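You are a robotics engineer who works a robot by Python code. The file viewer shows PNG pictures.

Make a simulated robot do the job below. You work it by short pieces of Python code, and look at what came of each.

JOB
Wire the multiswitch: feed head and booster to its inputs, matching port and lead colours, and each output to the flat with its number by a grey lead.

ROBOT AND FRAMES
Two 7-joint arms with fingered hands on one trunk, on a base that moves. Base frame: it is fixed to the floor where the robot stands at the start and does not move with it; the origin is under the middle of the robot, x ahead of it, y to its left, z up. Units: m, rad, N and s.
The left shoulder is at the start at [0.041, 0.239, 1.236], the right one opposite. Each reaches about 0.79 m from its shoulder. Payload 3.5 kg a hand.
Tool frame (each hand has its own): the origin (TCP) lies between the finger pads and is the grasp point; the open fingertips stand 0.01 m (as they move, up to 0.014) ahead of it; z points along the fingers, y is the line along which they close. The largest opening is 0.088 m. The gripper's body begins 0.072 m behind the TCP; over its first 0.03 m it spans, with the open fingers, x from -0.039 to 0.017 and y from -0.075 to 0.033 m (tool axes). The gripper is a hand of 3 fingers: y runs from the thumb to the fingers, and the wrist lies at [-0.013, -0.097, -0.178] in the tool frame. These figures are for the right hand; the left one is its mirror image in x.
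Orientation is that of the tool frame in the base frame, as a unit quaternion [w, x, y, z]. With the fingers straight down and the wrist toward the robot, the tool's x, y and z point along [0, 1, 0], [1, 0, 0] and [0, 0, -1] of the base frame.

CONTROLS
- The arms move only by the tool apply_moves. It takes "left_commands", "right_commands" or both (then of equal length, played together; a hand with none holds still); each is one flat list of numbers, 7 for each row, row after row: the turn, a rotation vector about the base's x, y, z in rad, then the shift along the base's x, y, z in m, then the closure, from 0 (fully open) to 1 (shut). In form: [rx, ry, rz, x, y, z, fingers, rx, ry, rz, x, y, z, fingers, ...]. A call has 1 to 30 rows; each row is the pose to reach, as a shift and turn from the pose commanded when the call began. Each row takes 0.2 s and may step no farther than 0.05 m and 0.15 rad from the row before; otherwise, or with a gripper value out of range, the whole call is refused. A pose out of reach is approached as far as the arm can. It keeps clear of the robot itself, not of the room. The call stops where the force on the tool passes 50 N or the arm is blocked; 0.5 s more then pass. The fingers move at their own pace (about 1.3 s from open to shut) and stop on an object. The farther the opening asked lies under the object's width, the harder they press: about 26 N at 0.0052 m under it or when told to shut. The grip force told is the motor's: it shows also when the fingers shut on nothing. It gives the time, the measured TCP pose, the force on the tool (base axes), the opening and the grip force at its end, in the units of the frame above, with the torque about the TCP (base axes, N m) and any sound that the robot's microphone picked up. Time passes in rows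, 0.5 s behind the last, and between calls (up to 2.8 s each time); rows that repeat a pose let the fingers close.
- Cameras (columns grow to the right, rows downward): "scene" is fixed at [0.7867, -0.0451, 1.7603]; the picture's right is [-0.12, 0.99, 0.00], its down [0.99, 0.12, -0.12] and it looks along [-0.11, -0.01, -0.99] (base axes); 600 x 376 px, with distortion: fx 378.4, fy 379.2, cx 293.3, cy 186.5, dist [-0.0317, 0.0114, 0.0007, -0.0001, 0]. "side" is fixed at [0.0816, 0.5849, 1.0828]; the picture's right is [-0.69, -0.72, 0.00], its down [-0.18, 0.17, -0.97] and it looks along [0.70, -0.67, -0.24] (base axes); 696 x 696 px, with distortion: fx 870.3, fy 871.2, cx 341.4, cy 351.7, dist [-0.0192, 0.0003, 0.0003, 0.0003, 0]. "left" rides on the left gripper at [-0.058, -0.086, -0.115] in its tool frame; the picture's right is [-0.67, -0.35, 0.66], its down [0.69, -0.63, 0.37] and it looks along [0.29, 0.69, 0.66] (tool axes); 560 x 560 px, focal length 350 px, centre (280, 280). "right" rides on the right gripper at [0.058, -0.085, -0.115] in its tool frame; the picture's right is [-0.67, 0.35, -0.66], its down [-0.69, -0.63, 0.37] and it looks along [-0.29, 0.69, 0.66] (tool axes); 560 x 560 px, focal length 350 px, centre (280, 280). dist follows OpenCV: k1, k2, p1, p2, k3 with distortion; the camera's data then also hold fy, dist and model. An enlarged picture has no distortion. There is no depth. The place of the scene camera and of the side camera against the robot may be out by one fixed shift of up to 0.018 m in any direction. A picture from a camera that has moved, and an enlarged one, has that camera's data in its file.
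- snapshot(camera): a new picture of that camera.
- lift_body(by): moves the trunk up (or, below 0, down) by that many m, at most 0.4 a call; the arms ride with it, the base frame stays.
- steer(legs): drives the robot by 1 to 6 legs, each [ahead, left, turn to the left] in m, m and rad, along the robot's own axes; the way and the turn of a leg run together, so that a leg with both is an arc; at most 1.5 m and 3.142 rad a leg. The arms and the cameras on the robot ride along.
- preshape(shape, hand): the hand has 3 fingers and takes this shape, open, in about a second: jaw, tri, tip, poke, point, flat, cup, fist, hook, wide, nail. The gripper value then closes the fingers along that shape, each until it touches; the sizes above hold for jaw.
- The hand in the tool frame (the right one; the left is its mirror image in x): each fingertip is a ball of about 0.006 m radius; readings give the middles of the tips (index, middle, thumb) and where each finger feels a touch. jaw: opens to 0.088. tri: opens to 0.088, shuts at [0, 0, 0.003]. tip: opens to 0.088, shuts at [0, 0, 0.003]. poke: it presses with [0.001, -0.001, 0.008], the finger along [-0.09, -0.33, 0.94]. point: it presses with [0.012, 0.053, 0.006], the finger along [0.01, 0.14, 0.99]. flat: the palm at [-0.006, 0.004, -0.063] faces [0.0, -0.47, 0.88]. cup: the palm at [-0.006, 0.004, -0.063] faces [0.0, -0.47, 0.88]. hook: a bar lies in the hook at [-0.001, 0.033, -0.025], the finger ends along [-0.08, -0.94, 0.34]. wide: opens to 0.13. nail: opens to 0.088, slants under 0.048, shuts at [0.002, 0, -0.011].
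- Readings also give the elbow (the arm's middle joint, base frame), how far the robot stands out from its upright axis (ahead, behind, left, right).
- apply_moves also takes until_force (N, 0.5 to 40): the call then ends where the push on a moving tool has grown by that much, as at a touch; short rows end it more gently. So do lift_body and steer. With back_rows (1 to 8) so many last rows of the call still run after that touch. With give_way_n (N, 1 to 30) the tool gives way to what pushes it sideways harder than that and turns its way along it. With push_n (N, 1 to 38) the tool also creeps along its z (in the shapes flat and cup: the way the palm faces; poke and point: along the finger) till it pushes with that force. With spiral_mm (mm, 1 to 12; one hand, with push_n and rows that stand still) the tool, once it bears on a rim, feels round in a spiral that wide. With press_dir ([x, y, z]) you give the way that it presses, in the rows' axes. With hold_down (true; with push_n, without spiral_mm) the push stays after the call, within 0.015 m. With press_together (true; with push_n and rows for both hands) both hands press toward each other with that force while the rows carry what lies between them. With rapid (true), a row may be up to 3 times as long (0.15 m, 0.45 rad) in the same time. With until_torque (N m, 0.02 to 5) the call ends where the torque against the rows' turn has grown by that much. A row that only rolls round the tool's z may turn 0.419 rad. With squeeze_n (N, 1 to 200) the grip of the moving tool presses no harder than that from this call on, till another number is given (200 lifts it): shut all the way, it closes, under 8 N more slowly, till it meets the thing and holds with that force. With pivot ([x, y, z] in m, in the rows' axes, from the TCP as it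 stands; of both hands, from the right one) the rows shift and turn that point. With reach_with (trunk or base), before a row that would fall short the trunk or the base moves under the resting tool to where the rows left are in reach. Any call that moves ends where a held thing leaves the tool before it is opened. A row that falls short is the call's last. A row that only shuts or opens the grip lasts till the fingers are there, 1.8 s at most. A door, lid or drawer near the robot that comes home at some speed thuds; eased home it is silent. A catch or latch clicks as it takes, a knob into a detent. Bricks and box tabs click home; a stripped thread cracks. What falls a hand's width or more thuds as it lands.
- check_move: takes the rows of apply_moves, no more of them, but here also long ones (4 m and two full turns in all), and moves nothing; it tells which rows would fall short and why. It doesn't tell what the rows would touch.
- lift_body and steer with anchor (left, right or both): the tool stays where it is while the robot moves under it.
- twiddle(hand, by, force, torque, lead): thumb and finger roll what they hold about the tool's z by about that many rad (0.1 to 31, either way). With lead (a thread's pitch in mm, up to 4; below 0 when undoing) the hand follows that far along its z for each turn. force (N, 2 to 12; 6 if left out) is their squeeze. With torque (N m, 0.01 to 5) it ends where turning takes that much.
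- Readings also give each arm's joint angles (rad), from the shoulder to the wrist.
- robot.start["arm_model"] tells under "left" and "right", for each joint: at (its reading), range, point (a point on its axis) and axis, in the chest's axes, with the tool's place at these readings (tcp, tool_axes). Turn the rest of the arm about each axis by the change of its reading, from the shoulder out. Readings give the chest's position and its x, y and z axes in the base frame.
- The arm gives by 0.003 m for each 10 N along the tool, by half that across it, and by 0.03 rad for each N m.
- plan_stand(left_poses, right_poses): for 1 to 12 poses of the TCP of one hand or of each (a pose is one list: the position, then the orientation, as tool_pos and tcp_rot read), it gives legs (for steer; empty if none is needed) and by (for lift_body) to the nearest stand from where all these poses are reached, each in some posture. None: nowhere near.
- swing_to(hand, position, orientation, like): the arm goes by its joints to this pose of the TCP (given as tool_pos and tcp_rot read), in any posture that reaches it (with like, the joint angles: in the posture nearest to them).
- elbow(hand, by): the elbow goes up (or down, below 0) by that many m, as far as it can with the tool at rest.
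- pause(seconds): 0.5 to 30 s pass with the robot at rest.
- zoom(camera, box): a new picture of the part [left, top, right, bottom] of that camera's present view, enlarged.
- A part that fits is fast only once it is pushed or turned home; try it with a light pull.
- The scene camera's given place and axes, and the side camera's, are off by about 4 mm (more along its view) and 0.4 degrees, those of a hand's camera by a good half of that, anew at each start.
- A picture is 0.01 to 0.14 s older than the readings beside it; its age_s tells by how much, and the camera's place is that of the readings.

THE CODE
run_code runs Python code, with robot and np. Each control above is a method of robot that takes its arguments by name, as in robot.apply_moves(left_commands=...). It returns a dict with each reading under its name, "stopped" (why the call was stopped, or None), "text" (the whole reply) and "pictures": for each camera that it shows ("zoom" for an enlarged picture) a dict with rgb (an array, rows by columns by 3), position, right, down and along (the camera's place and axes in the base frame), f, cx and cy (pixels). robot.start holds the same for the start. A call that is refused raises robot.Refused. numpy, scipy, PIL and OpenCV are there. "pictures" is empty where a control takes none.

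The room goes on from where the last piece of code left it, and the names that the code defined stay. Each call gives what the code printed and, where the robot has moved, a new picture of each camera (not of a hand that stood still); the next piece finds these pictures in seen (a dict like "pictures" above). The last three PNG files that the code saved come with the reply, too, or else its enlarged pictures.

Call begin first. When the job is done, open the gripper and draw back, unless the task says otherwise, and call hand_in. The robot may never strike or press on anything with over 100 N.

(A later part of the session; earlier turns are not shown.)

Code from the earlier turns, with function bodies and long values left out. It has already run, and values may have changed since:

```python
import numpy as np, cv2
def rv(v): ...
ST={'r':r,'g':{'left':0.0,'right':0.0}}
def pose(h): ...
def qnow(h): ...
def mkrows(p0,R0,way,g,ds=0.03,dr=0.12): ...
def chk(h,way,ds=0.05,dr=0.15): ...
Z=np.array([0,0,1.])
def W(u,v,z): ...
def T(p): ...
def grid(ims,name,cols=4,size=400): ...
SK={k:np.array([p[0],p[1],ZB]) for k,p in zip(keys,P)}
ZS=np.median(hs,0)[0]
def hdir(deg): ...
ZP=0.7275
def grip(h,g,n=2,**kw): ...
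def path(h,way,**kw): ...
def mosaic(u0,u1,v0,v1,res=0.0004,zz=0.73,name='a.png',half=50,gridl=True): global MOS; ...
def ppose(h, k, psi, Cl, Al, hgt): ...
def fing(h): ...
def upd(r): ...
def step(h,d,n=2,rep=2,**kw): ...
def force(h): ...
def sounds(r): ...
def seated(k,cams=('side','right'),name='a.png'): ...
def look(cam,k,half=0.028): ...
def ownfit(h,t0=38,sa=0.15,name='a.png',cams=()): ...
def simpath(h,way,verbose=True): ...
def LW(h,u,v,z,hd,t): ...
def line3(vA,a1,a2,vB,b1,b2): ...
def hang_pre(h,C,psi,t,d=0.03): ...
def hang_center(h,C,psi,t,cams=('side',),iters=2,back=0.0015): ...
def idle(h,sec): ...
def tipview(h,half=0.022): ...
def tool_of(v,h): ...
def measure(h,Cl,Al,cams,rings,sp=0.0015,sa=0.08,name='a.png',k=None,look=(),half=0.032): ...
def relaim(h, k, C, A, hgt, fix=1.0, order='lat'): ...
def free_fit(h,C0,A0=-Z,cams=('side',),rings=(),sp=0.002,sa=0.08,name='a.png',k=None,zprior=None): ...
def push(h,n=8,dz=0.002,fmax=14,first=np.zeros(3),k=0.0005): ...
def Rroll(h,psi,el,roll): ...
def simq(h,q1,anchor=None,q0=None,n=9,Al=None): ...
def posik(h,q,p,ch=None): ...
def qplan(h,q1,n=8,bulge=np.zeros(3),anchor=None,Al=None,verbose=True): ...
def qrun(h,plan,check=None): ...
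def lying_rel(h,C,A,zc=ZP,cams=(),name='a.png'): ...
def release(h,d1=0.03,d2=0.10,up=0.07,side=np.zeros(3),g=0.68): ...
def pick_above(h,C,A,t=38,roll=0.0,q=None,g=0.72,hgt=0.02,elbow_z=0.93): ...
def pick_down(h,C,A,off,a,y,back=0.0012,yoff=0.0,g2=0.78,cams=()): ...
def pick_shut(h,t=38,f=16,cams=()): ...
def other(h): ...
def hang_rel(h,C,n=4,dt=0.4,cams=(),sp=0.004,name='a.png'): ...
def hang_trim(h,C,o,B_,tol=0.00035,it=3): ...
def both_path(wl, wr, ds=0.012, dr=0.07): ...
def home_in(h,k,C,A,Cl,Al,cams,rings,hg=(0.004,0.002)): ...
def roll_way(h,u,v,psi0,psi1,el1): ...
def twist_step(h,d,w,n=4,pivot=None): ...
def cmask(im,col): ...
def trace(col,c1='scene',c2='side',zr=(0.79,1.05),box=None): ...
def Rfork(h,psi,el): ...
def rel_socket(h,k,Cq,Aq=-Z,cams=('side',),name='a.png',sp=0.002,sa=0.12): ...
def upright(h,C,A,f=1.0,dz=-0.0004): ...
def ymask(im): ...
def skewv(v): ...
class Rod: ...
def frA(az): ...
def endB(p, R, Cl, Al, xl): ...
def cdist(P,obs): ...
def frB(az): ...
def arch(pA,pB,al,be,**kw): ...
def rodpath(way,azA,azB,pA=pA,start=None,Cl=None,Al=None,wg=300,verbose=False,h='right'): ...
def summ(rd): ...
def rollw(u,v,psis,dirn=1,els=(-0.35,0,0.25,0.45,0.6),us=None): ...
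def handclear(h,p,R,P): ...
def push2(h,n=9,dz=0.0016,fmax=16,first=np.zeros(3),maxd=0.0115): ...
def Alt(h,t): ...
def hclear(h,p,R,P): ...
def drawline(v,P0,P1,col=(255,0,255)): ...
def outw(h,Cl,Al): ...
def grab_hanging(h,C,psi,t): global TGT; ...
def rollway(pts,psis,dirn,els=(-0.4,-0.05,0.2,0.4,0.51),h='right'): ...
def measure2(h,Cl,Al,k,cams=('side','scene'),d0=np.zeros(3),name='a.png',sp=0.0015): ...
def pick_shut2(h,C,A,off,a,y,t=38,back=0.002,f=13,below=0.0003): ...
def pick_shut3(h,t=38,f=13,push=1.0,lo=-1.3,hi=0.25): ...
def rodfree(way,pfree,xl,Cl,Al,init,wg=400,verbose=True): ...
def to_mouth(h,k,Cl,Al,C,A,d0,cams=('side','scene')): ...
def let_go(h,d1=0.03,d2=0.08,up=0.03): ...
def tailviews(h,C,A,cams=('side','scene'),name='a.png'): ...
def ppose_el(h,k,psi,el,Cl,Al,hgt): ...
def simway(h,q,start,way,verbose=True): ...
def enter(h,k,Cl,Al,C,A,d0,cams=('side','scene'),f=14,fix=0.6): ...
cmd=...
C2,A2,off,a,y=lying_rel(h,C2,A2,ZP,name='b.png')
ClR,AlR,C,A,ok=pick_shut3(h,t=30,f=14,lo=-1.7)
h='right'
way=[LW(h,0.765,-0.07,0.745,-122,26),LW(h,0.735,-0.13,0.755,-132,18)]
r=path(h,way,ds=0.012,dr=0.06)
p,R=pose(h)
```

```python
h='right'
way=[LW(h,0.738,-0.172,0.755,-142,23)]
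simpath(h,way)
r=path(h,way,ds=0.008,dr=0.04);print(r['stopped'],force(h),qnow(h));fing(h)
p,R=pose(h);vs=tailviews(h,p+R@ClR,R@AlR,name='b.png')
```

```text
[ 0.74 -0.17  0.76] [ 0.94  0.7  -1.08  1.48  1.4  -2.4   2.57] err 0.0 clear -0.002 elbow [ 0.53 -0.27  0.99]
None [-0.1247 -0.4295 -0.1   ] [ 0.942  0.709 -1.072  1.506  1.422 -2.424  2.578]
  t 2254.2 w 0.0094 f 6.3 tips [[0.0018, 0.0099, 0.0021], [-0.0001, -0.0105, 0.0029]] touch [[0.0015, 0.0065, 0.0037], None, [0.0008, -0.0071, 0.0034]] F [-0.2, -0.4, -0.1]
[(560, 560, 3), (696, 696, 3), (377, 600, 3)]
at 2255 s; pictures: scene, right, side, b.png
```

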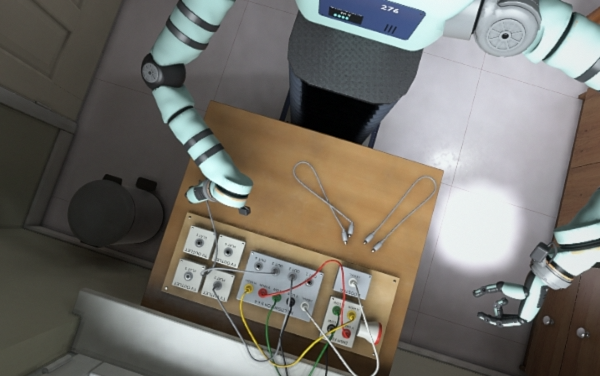

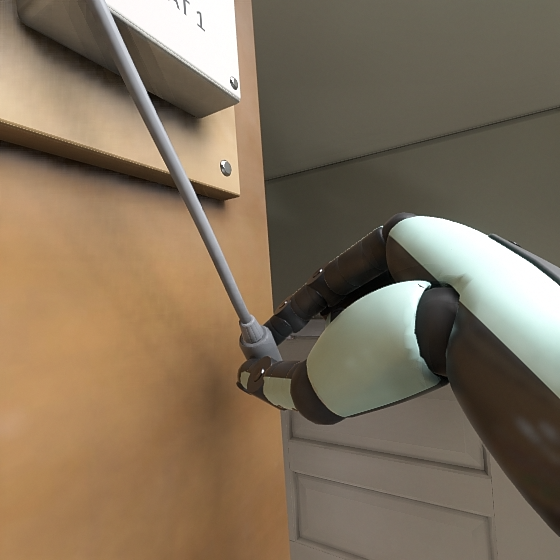

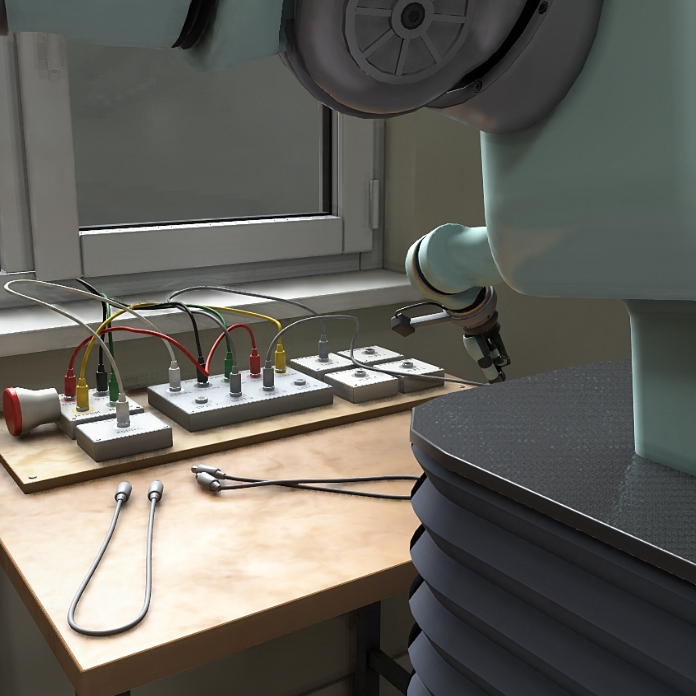

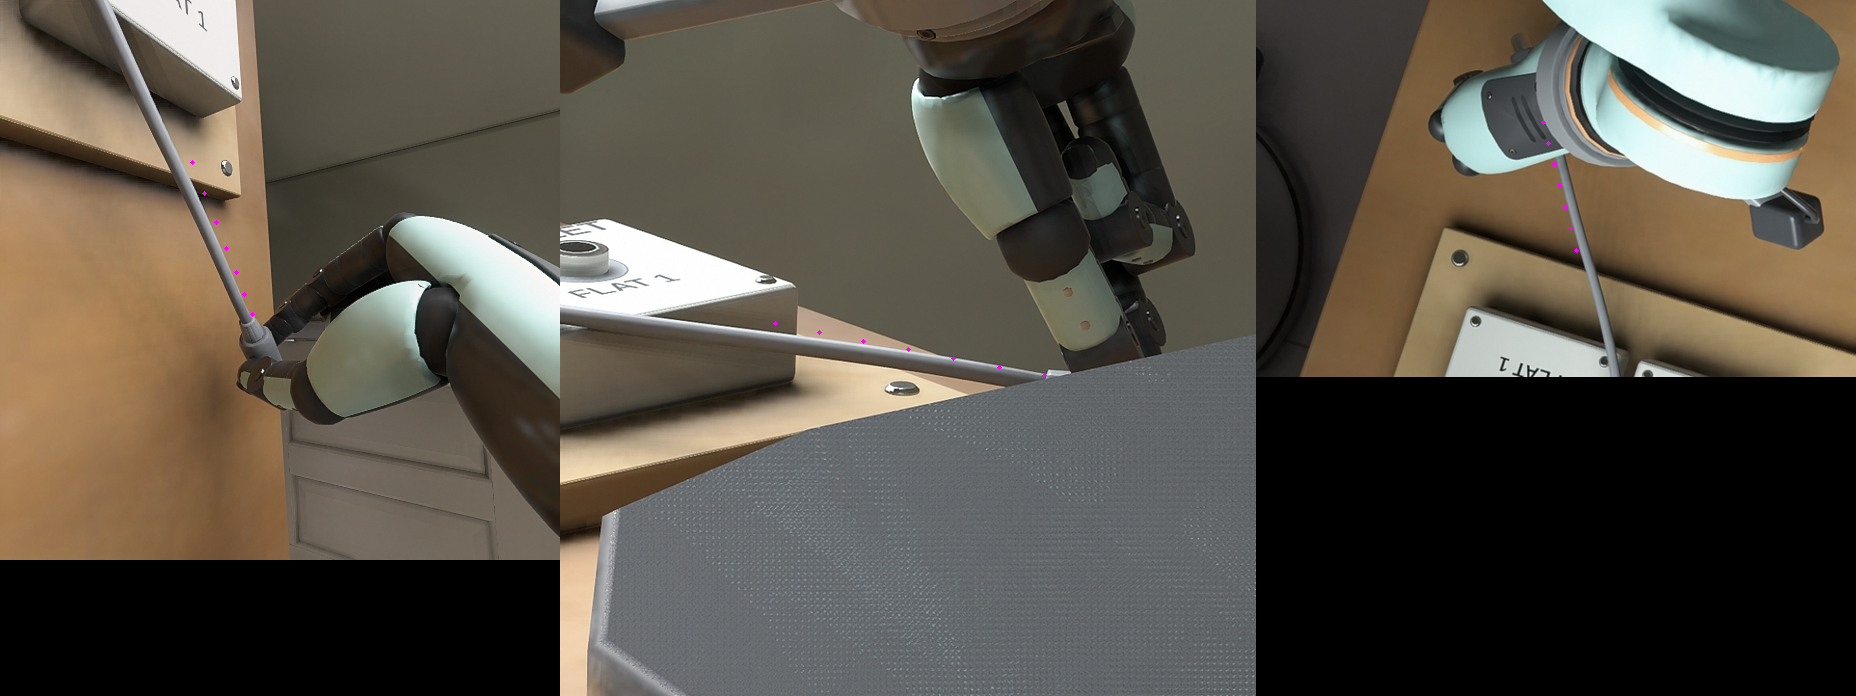

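```python
h='right'
grip(h,1.0,2,squeeze_n=24);fing(h)
out=ownfit(h,26);ClR,AlR=out[:2]
import copy
def rod_now(kA,azA,h='right',Cl=None,Al=None,L=0.45,wg=300):
    Cl=ClR if Cl is None else Cl;Al=AlR if Al is None else Al
    pA_=np.r_[T(SK[kA])[:2],ZS+0.033];p0,R0=pose(h)
    rd=Rod(L=L,wg=wg)
    # start as a natural arch, then bring end B to the hand
    ins=hdir(azA+180);pb=W(*pA_)+0.15*ins;pb[2]=ZS+0.012
    z=-Z;x=ins;Rb=np.array([x,np.cross(z,x),z]).T
    rd.solve(pA_,frA(azA),*endB(pb,Rb,np.zeros(3),np.array([0,0,1.]),np.array([1.,0,0])),it=100)
    a1=R0@Al;w=np.cross(-Z,a1);w=w/np.linalg.norm(w)*np.arccos(-Z@a1);pe=p0+R0@Cl
    for f in np.linspace(0,1,20):
        rd.solve(pA_,frA(azA),*endB(pb+f*(pe-pb),rv(w*f)@Rb,np.zeros(3),np.array([0,0,1.]),np.array([1.,0,0])),it=30)
    xl=R0.T@(rv(w)@ins)
    for dirn in (1,-1):
        for i in range(24):
            r2=copy.deepcopy(rd);x2=rv(Al*dirn*0.15)@xl;r2.solve(pA_,frA(azA),*endB(p0,R0,Cl,Al,x2),it=60)
            if r2.E<rd.E-1e-3: rd,xl=r2,x2
            else: break
    return rd,pA_,xl
def rod_go(rd,pA_,azA,xl,way,h='right',Cl=None,Al=None):
    Cl=ClR if Cl is None else Cl;Al=AlR if Al is None else Al
    rd=copy.deepcopy(rd);p0,R0=pose(h)
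    for w in way:
        for pp,RR in mkrows(p0,R0,[w],0,0.025,0.15): rd.solve(pA_,frA(azA),*endB(pp,RR,Cl,Al,xl),it=15)
        rd.solve(pA_,frA(azA),*endB(pp,RR,Cl,Al,xl),it=100);p0,R0=w;print('   ',summ(rd))
    return rd
rd,pA3,xl=rod_now('O3',136);print(summ(rd),xl)
for ps_ in (0.6,0.9,1.1):
    way=[LW(h,0.76,-0.175,0.80,-142,5),LW(h,0.81,-0.18,0.86,-142,-25),LW(h,0.88,-0.17,0.87,np.degrees(ps_)-180,-50),ppose(h,'F3',ps_,ClR,AlR,0.03),ppose(h,'F3',ps_,ClR,AlR,-0.009)]
    rod_go(rd,pA3,136,xl,way);simpath(h,way)
```

```text
t 2255.1 w 0.0081 f 11.1 tips [[0.0021, 0.0107, 0.0034], [0.0002, -0.011, 0.0017]] touch [[0.0017, 0.0077, 0.0026], None, [0.001, -0.0077, 0.0027]] F [0.11, -0.15, -0.04]
  Cl [-0.0001  0.0001  0.0023] Al [-0.8976 -0.023   0.4401] tilt 26.1 axis [-0.803  -0.5937 -0.052 ] [0.72]
  rel. to GC: outward -0.7 mm, toward pin -0.2 mm
q1 [0.9  0.01 0.87] mid [ 0.93 -0.09  0.85] q3 [ 0.85 -0.11  0.78] u[0.76 0.93] E 23 [0.2878 0.7258 0.6248]
    q1 [0.9  0.02 0.88] mid [ 0.94 -0.07  0.91] q3 [ 0.86 -0.11  0.84] u[0.78 0.94] E 23
    q1 [0.9  0.05 0.9 ] mid [ 0.94 -0.02  0.97] q3 [ 0.89 -0.1   0.93] u[0.82 0.94] E 29
    q1 [0.89 0.05 0.9 ] mid [0.92 0.01 1.  ] q3 [ 0.91 -0.09  0.96] u[0.89 0.93] E 35
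    q1 [0.9  0.05 0.9 ] mid [0.93 0.   0.99] q3 [ 0.96 -0.08  0.93] u[0.89 0.97] E 27
    q1 [0.9  0.04 0.9 ] mid [ 0.94 -0.02  0.98] q3 [ 0.96 -0.08  0.9 ] u[0.89 0.97] E 24
   [ 0.76 -0.18  0.8 ] [ 0.89  0.87 -0.96  1.73  1.25 -2.17  2.54] err 0.0 clear 0.043 elbow [ 0.51 -0.31  1.01]
   [ 0.81 -0.18  0.86] [ 0.78  1.05 -0.79  1.88  0.91 -1.61  2.49] err 0.0 clear 0.053 elbow [ 0.48 -0.36  1.03]
   [ 0.88 -0.17  0.87] [ 0.71  0.93 -0.72  1.69  0.44 -1.15  2.62] err 0.0 clear 0.063 elbow [ 0.47 -0.34  1.  ]
   [ 0.97 -0.13  0.81] [ 0.82  0.56 -0.73  1.06 -0.21 -0.64  2.84] err 0.0 clear 0.006 elbow [ 0.52 -0.24  0.96]
   [ 0.97 -0.13  0.77] [ 0.82  0.47 -0.7   0.87 -0.46 -0.52  2.97] err 0.0001 clear -0.033 elbow [ 0.52 -0.22  0.94]
    q1 [0.9  0.02 0.88] mid [ 0.94 -0.07  0.91] q3 [ 0.86 -0.11  0.84] u[0.78 0.94] E 23
    q1 [0.9  0.05 0.9 ] mid [ 0.94 -0.02  0.97] q3 [ 0.89 -0.1   0.93] u[0.82 0.94] E 29
    q1 [0.89 0.05 0.9 ] mid [0.92 0.01 0.99] q3 [ 0.91 -0.09  0.96] u[0.88 0.93] E 35
    q1 [0.9  0.05 0.9 ] mid [0.93 0.01 0.99] q3 [ 0.96 -0.07  0.93] u[0.89 0.97] E 28
    q1 [0.9  0.04 0.9 ] mid [ 0.95 -0.01  0.97] q3 [ 0.97 -0.08  0.89] u[0.89 0.97] E 24
   [ 0.76 -0.18  0.8 ] [ 0.89  0.87 -0.96  1.73  1.25 -2.17  2.54] err 0.0 clear 0.043 elbow [ 0.51 -0.31  1.01]
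   [ 0.81 -0.18  0.86] [ 0.78  1.05 -0.79  1.88  0.91 -1.61  2.49] err 0.0 clear 0.053 elbow [ 0.48 -0.36  1.03]
   [ 0.88 -0.17  0.87] [ 0.71  1.03 -0.74  1.61  0.59 -0.71  2.18] err 0.0 clear 0.063 elbow [ 0.46 -0.36  1.02]
   [ 0.97 -0.13  0.81] [ 0.83  0.61 -0.68  0.93  0.22 -0.15  2.07] err 0.0001 clear 0.006 elbow [ 0.52 -0.25  0.97]
   [ 0.97 -0.13  0.77] [ 0.85  0.5  -0.64  0.7   0.12  0.02  2.01] err 0.0001 clear -0.033 elbow [ 0.53 -0.22  0.96]
    q1 [0.9  0.02 0.88] mid [ 0.94 -0.07  0.91] q3 [ 0.86 -0.11  0.84] u[0.78 0.94] E 23
    q1 [0.9  0.05 0.9 ] mid [ 0.94 -0.02  0.97] q3 [ 0.89 -0.1   0.93] u[0.82 0.94] E 29
    q1 [0.89 0.06 0.9 ] mid [0.92 0.01 0.99] q3 [ 0.91 -0.08  0.96] u[0.88 0.93] E 35
    q1 [0.9  0.05 0.9 ] mid [0.94 0.01 0.99] q3 [ 0.96 -0.07  0.93] u[0.89 0.97] E 28
    q1 [0.9  0.04 0.9 ] mid [ 0.95 -0.01  0.97] q3 [ 0.97 -0.08  0.89] u[0.89 0.97] E 25
   [ 0.76 -0.18  0.8 ] [ 0.89  0.87 -0.96  1.73  1.25 -2.17  2.54] err 0.0 clear 0.043 elbow [ 0.51 -0.31  1.01]
   [ 0.81 -0.18  0.86] [ 0.78  1.05 -0.79  1.88  0.91 -1.61  2.49] err 0.0 clear 0.053 elbow [ 0.48 -0.36  1.03]
   [ 0.88 -0.17  0.87] [ 0.8   1.11 -0.87  1.51  0.9  -0.42  1.75] err 0.0 clear 0.063 elbow [ 0.47 -0.37  1.05]
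   [ 0.97 -0.13  0.81] [ 1.16  0.72 -1.55  0.71  0.98  0.35  1.74] err 0.0001 clear 0.006 elbow [ 0.57 -0.25  1.03]
   [ 0.97 -0.13  0.77] [ 1.14  0.44 -1.8   0.2   0.81  0.6   2.03] err 0.0003 clear -0.033 elbow [ 0.57 -0.18  0.99]
at 2255 s; pictures: scene, side, a.png
```

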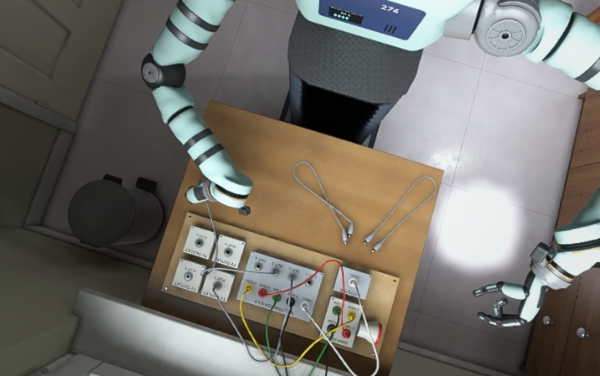

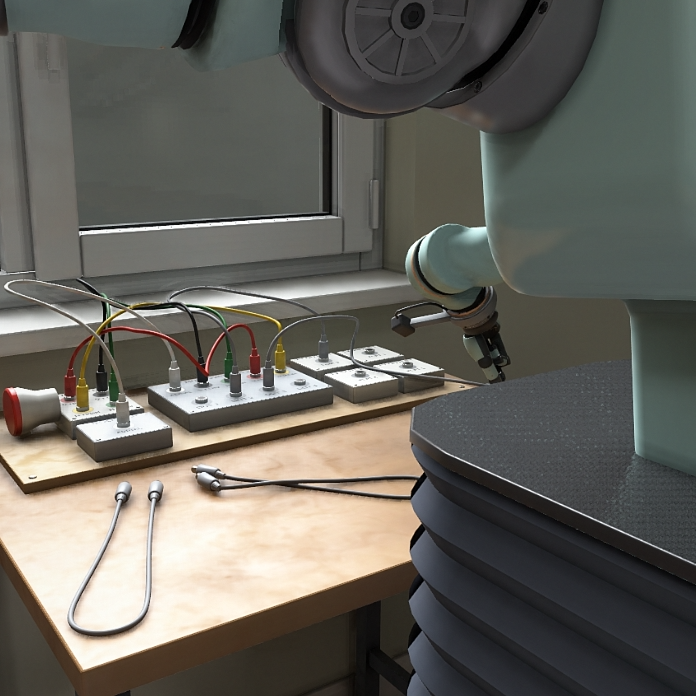

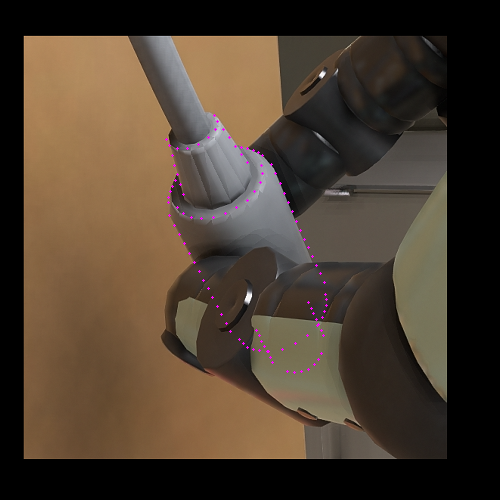

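```python
h='right';k='F3'
for ps_ in (0.7,0.75):
    way=[LW(h,0.76,-0.175,0.80,-142,5),LW(h,0.81,-0.18,0.86,-142,-25),LW(h,0.89,-0.17,0.86,np.degrees(ps_)-180,-50),ppose(h,'F3',ps_,ClR,AlR,0.03),ppose(h,'F3',ps_,ClR,AlR,-0.009)]
    simpath(h,way);print(chk(h,way)['text'][:60])
ps_=0.7
way=[LW(h,0.76,-0.175,0.80,-142,5),LW(h,0.81,-0.18,0.86,-142,-25),LW(h,0.89,-0.17,0.86,np.degrees(ps_)-180,-50)]
r=path(h,way,ds=0.015,dr=0.08);print(r['stopped'],force(h),qnow(h));fing(h)
out=ownfit(h,26);ClR,AlR=out[:2]
```

```text
[ 0.76 -0.18  0.8 ] [ 0.89  0.87 -0.96  1.73  1.25 -2.17  2.54] err 0.0 clear 0.043 elbow [ 0.51 -0.31  1.01]
   [ 0.81 -0.18  0.86] [ 0.78  1.05 -0.79  1.88  0.91 -1.61  2.49] err 0.0 clear 0.053 elbow [ 0.48 -0.36  1.03]
   [ 0.89 -0.17  0.86] [ 0.72  0.94 -0.73  1.61  0.44 -0.96  2.48] err 0.0 clear 0.053 elbow [ 0.47 -0.34  1.  ]
   [ 0.97 -0.13  0.81] [ 0.79  0.56 -0.64  1.03 -0.18 -0.46  2.62] err 0.0 clear 0.006 elbow [ 0.51 -0.24  0.95]
   [ 0.97 -0.13  0.77] [ 0.78  0.44 -0.53  0.84 -0.47 -0.31  2.69] err 0.0 clear -0.033 elbow [ 0.51 -0.21  0.94]
every row is in reach
right fingertips at the last pose, as 
   [ 0.76 -0.18  0.8 ] [ 0.89  0.87 -0.96  1.73  1.25 -2.17  2.54] err 0.0 clear 0.043 elbow [ 0.51 -0.31  1.01]
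   [ 0.81 -0.18  0.86] [ 0.78  1.05 -0.79  1.88  0.91 -1.61  2.49] err 0.0 clear 0.053 elbow [ 0.48 -0.36  1.03]
   [ 0.89 -0.17  0.86] [ 0.72  0.95 -0.73  1.6   0.46 -0.88  2.4 ] err 0.0 clear 0.053 elbow [ 0.47 -0.34  1.  ]
   [ 0.97 -0.13  0.81] [ 0.79  0.56 -0.61  1.01 -0.13 -0.38  2.49] err 0.0 clear 0.006 elbow [ 0.51 -0.24  0.95]
   [ 0.97 -0.13  0.77] [ 0.78  0.43 -0.48  0.81 -0.4  -0.22  2.5 ] err 0.0 clear -0.033 elbow [ 0.51 -0.21  0.94]
every row is in reach
right fingertips at the last pose, as 
None [-1.172   0.2938 -0.8   ] [ 0.698  0.941 -0.716  1.628  0.442 -0.956  2.466]
  t 2259.2 w 0.0064 f 10.5 tips [[0.0002, 0.0103, 0.0035], [0.0026, -0.0105, 0.0024]] touch [[0.0007, 0.0072, 0.0036], None, [0.0011, -0.0057, 0.0021]] F [-1.1, 0.5, -0.8]
  Cl [ 0.001  -0.0001  0.002 ] Al [-0.8953 -0.0364  0.444 ] tilt 26.4 axis [-0.2033 -0.1218 -0.9715] [0.8]
  rel. to GC: outward -0.5 mm, toward pin -1.4 mm
at 2259 s; pictures: scene, right, side, a.png
```

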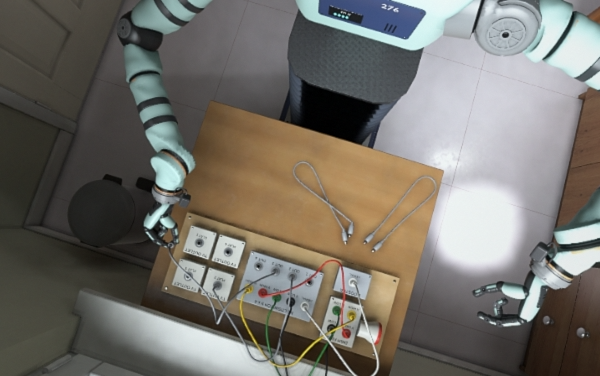

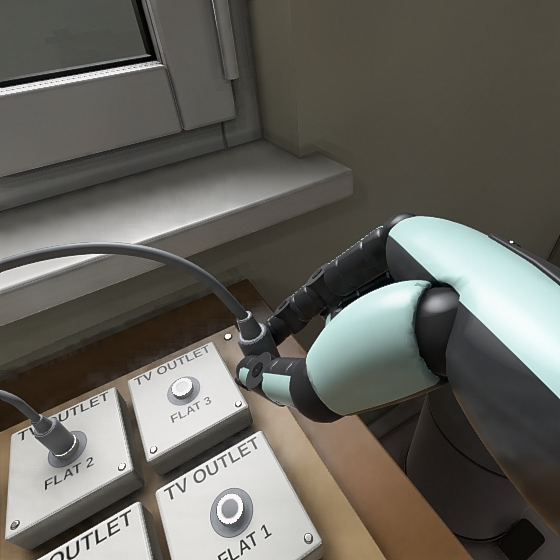

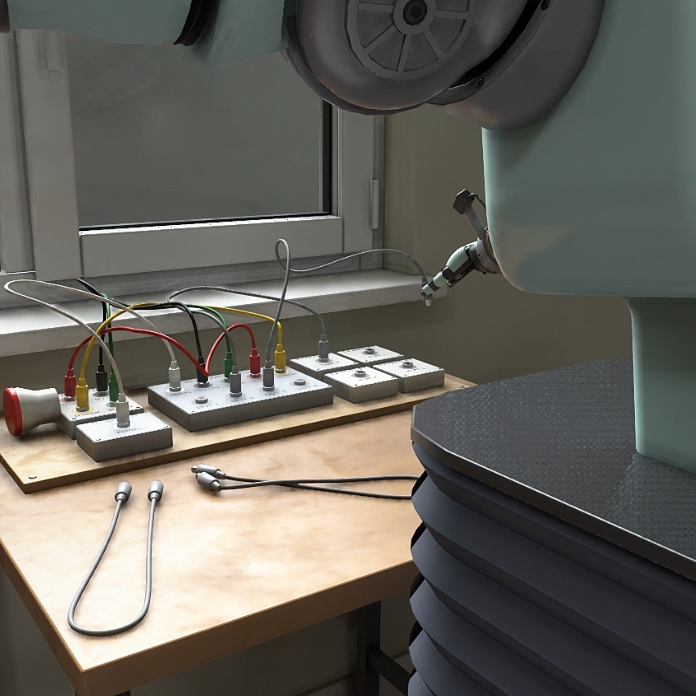

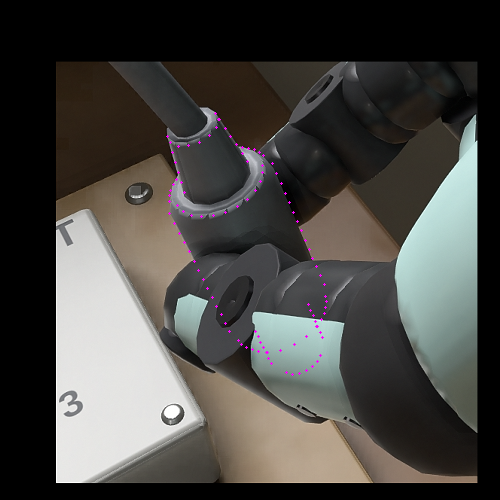

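```python
h='right';k='F3'
p1,R1=ppose(h,k,0.67,ClR,AlR,0.02)
w=[(p1-0.012*hdir(40)+0.02*Z,R1),(p1,R1)]
simpath(h,w+[ppose(h,k,0.67,ClR,AlR,-0.01)])
r=path(h,w,ds=0.015,dr=0.08);print(r['stopped'],force(h),qnow(h));upd(robot.pause(seconds=0.5))
ClR,AlR,C,A,d0=measure2(h,ClR,AlR,k)
```

```text
[ 0.96 -0.14  0.82] [ 0.75  0.59 -0.63  1.13 -0.16 -0.55  2.63] err 0.0 clear 0.015 elbow [ 0.5  -0.25  0.95]
   [ 0.97 -0.13  0.8 ] [ 0.78  0.51 -0.6   0.99 -0.29 -0.47  2.67] err 0.0001 clear -0.005 elbow [ 0.51 -0.23  0.94]
   [ 0.97 -0.13  0.77] [ 0.78  0.42 -0.53  0.83 -0.54 -0.35  2.75] err 0.0001 clear -0.035 elbow [ 0.51 -0.21  0.94]
None [ 0.4738  0.1884 -0.2   ] [ 0.766  0.506 -0.565  1.018 -0.253 -0.487  2.606]
  Cl [0.0007 0.0003 0.0016] tilt 22.6 outw -1.0 pin -1.2 [0.47] axis(hand) [-0.0332 -0.0678 -0.9971] | fixed cams: shift [ 1.  -0.3 -0.7] axis [-0.0281 -0.0701 -0.9971] [0.47, 0.56]
  tip - socket (mm) [ 2.  -1.3 19.1]
at 2266 s; pictures: scene, right, side, a.png
```

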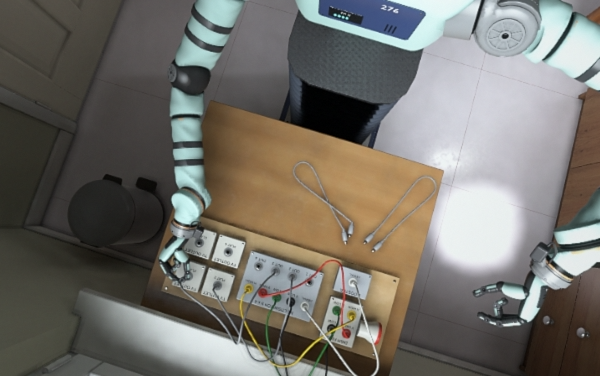

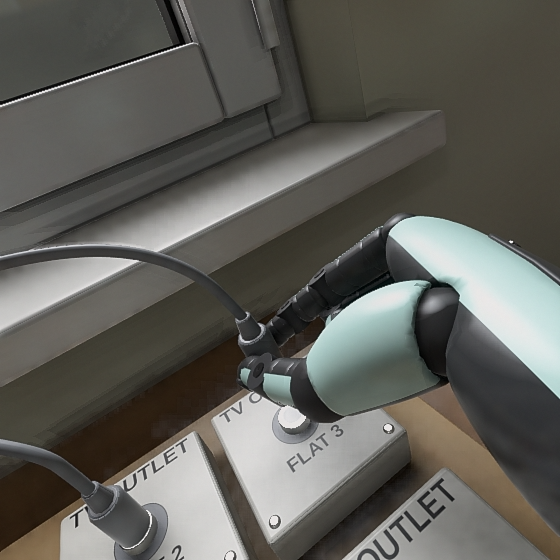

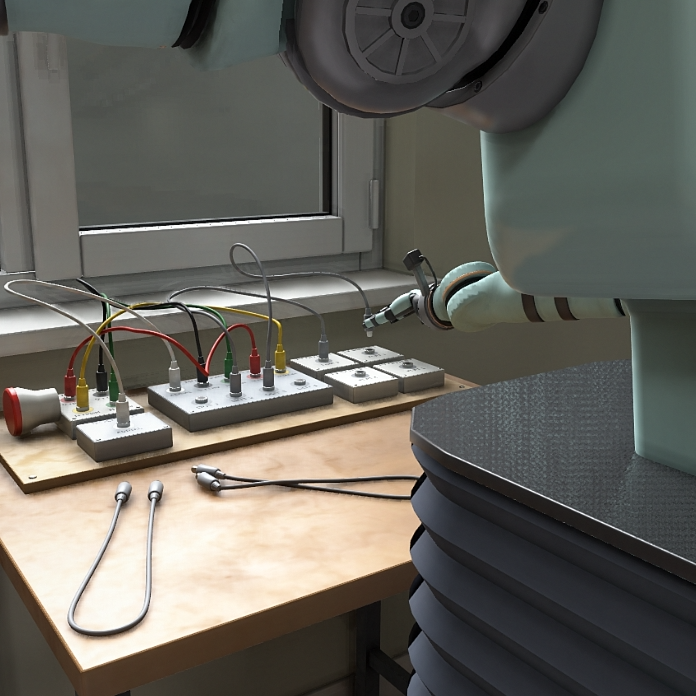

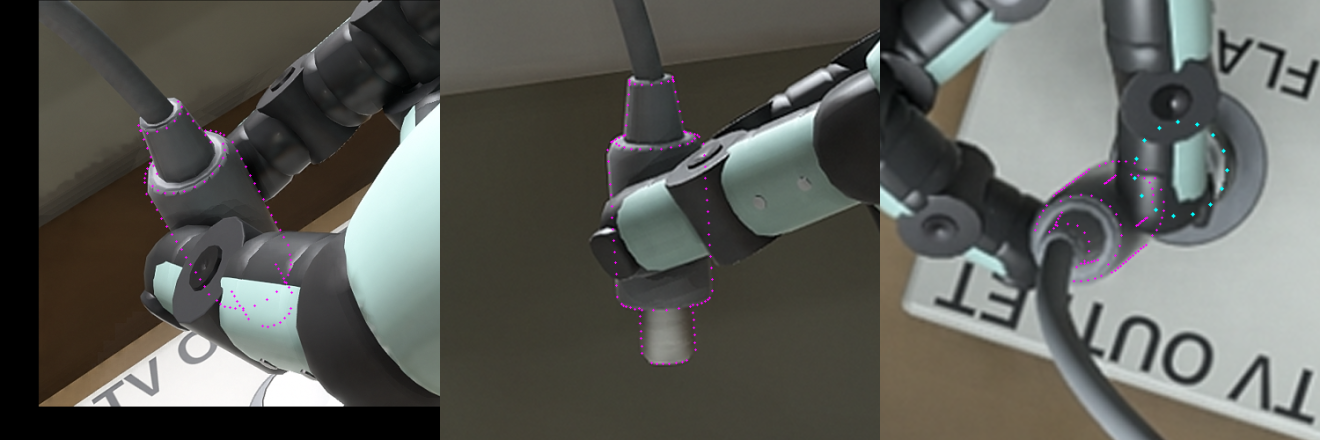

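```python
ClR,AlR,C,A,d0=enter(h,k,ClR,AlR,C,A,d0,f=14);print(qnow(h))
```

```text
moved [ -2.4   0.4 -16.1] F [ 0.2 -0.2  0.2] None
  Cl [0.0007 0.0009 0.0023] tilt 24.0 outw -0.3 pin -0.9 [0.5] axis(hand) [ 0.0135 -0.0192 -0.9997] | fixed cams: shift [ 1.2 -0.2 -0.2] axis [-0.013  -0.0367 -0.9992] [0.5, 0.42]
  tip - socket (mm) [-0.6  0.4  1.3]
  F [0.1 0.7 1.8] 6.7
  Cl [0.0007 0.0001 0.0023] tilt 23.0 outw -0.4 pin -0.9 [0.51] axis(hand) [ 0.0032 -0.0307 -0.9995] | fixed cams: shift [ 0.2  0.3 -1.4] axis [-0.0054 -0.0422 -0.9991] [0.53, 0.37]
  tip - socket (mm) [-0.   0.2 -1.7]
[ 0.735  0.41  -0.428  0.915 -0.459 -0.346  2.62 ]
at 2269 s; pictures: scene, right, side, b.png, a.png
```

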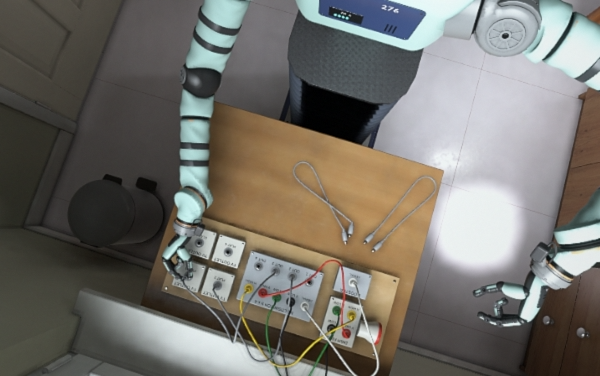

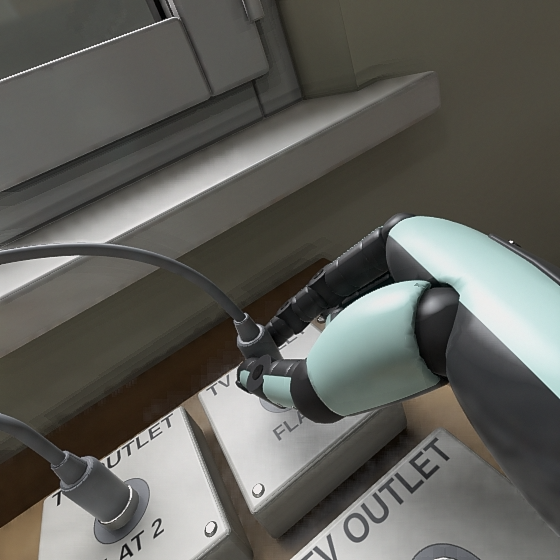

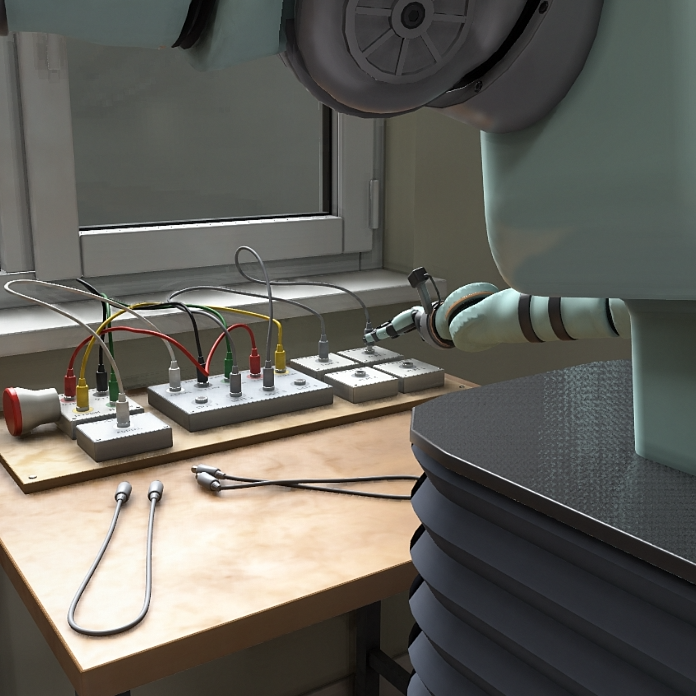

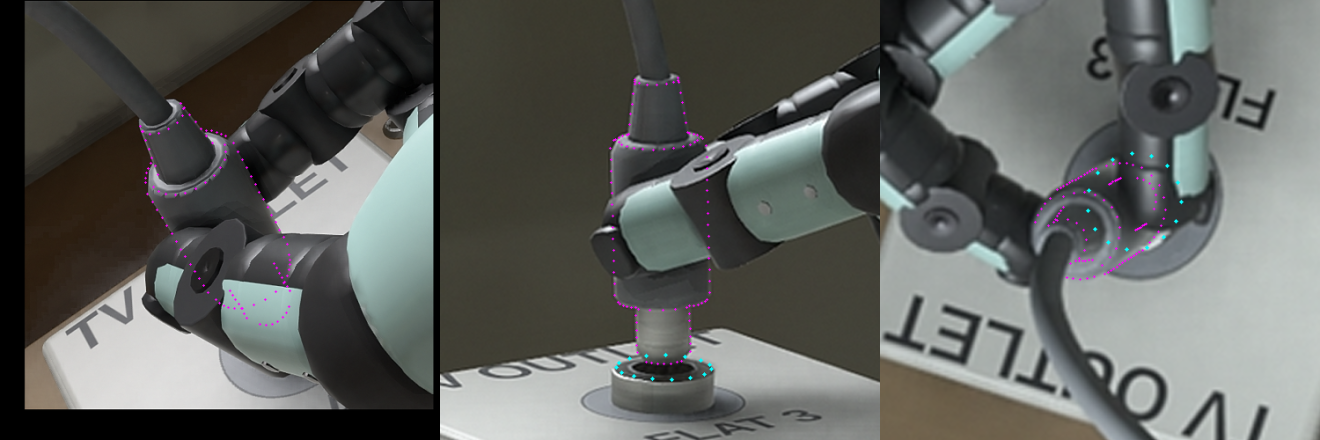

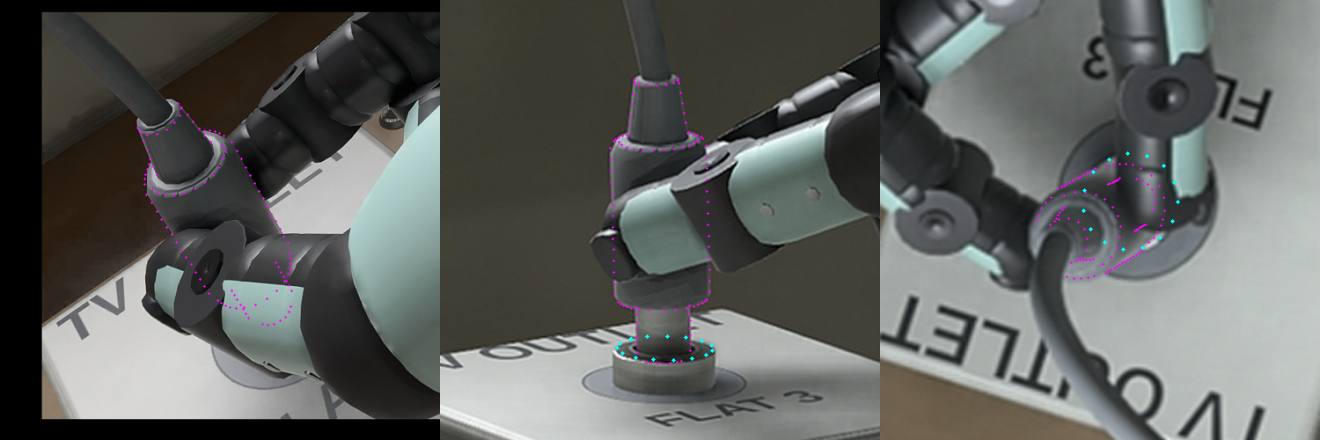

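```python
h='right';k='F3'
ok=push2(h,10,first=W(-0.0002,-0.0007,0));print(ok)
grid([look('side',k),look('scene',k),look('right',k)],'a.png',3,480)
```

```text
0 dz 1.5 F [-0.3  0.6  2.3] w 0.0089 f 10.1 [] 
  1 dz -0.1 F [0.1 0.7 3.2] w 0.0076 f 13.9 [] 
  2 dz -2.1 F [ 0.6 -0.4  5. ] w 0.0085 f 14.0 [] 
  3 dz -2.1 F [-0.4 -0.2  6.6] w 0.0085 f 14.1 [] 
  4 dz -3.6 F [ 0.4 -0.6  6.7] w 0.0088 f 13.9 [] 
  5 dz -5.6 F [-2.2  1.2  7.6] w 0.0083 f 14.4 [] 
  6 dz -5.0 F [-1.9  1.   9.6] w 0.0083 f 14.1 [] 
  7 dz -6.8 F [-1.6  0.9  9.6] w 0.0083 f 13.9 [] 
  8 dz -6.7 F [-1.   0.3 11.8] w 0.0084 f 13.5 [] 
  9 dz -10.9 F [-0.8 -0.8 10.3] w 0.0084 f 13.9 ['heard: snap'] 
True
at 2278 s; pictures: scene, right, side, a.png
```

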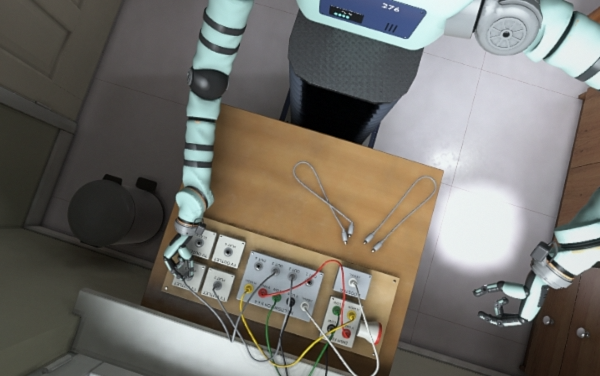

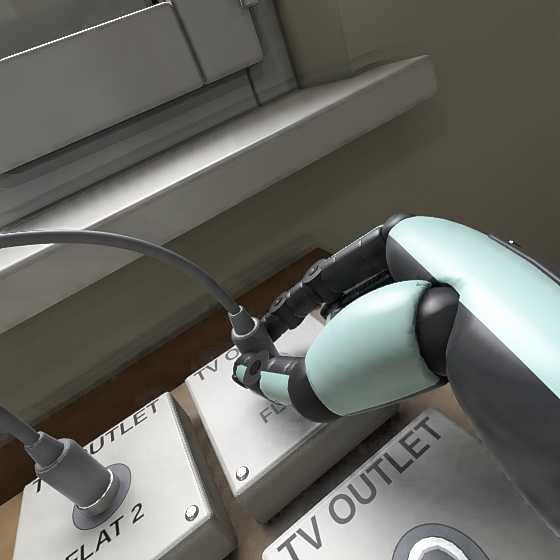

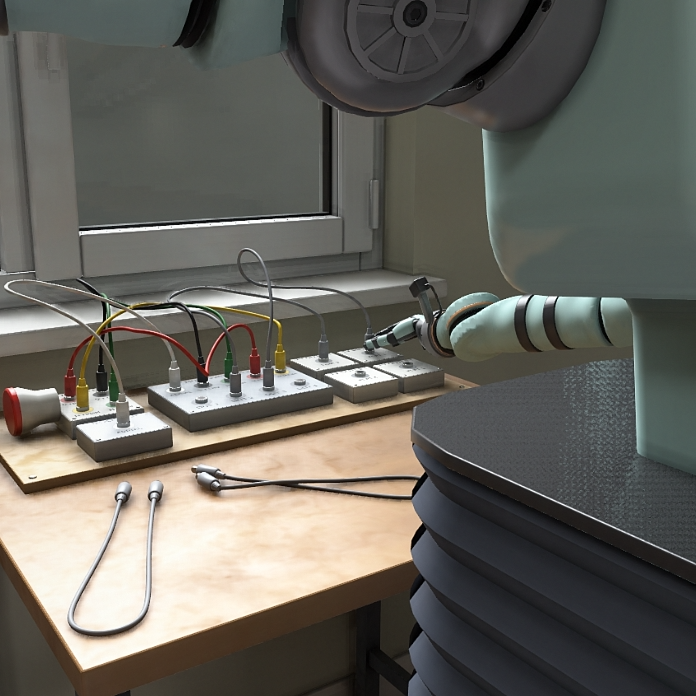

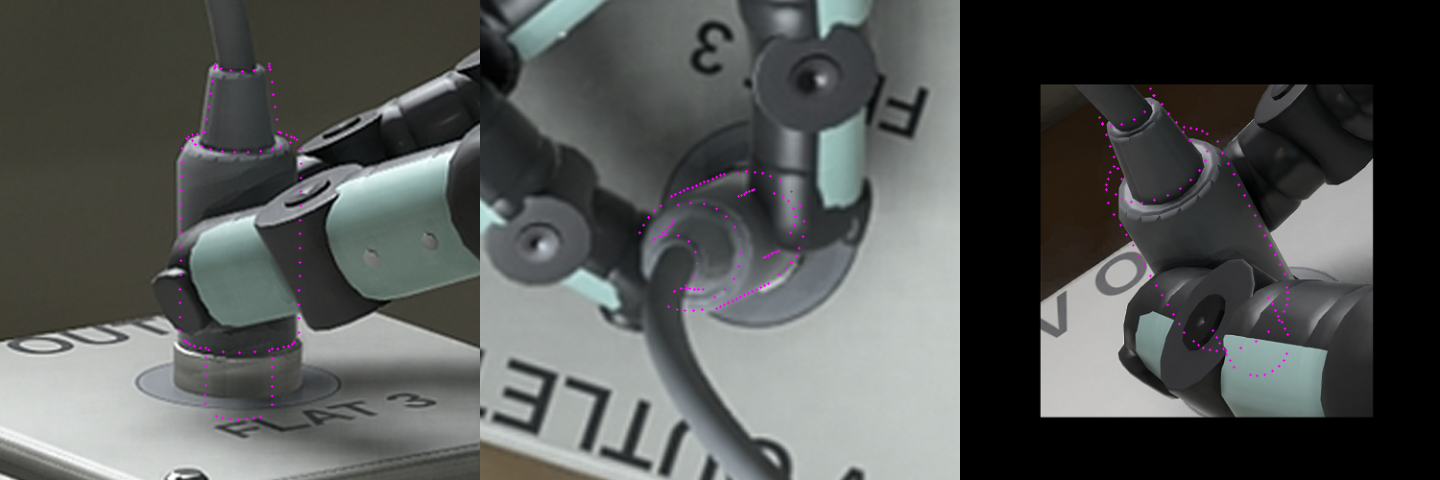

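```python
h='right';k='F3'
r=step(h,-0.001*Z-0.0004*hdir(40));print(force(h),sounds(r))
let_go(h,0.03,0.07,0.05)
seated(k,('side','scene','right'))
w=[LW(h,0.84,-0.17,0.88,-135,-45),LW(h,0.76,-0.10,0.90,-115,-10)]
simpath(h,w);r=path(h,w);print(r['stopped'])
mosaic(0.52,0.86,-0.05,0.42,name='b.png')
```

```text
[-0.5449 -1.4111 11.45  ] []
  t 2282.7 w 0.0223 f 0.0 tips [[0.0003, 0.0177, 0.0042], [-0.0006, -0.0195, 0.0035]] touch None F [-0.34, -0.35, 0.36]
  back [-0.6  0.8  0.3] None
F3 offset from seated (mm) [ 0.3  0.4 -0.5] [-0.0246 -0.0036 -0.9997] [0.5, 0.33, 0.66]
   [ 0.84 -0.17  0.88] [ 0.6   1.03 -0.62  1.84  0.61 -1.08  2.34] err 0.0 clear 0.073 elbow [ 0.44 -0.36  1.01]
   [ 0.76 -0.1   0.9 ] [ 0.93  1.03 -0.85  2.07  1.19 -1.81  2.18] err 0.0 clear 0.143 elbow [ 0.51 -0.34  1.05]
None
at 2290 s; pictures: scene, right, side, a.png, b.png
```

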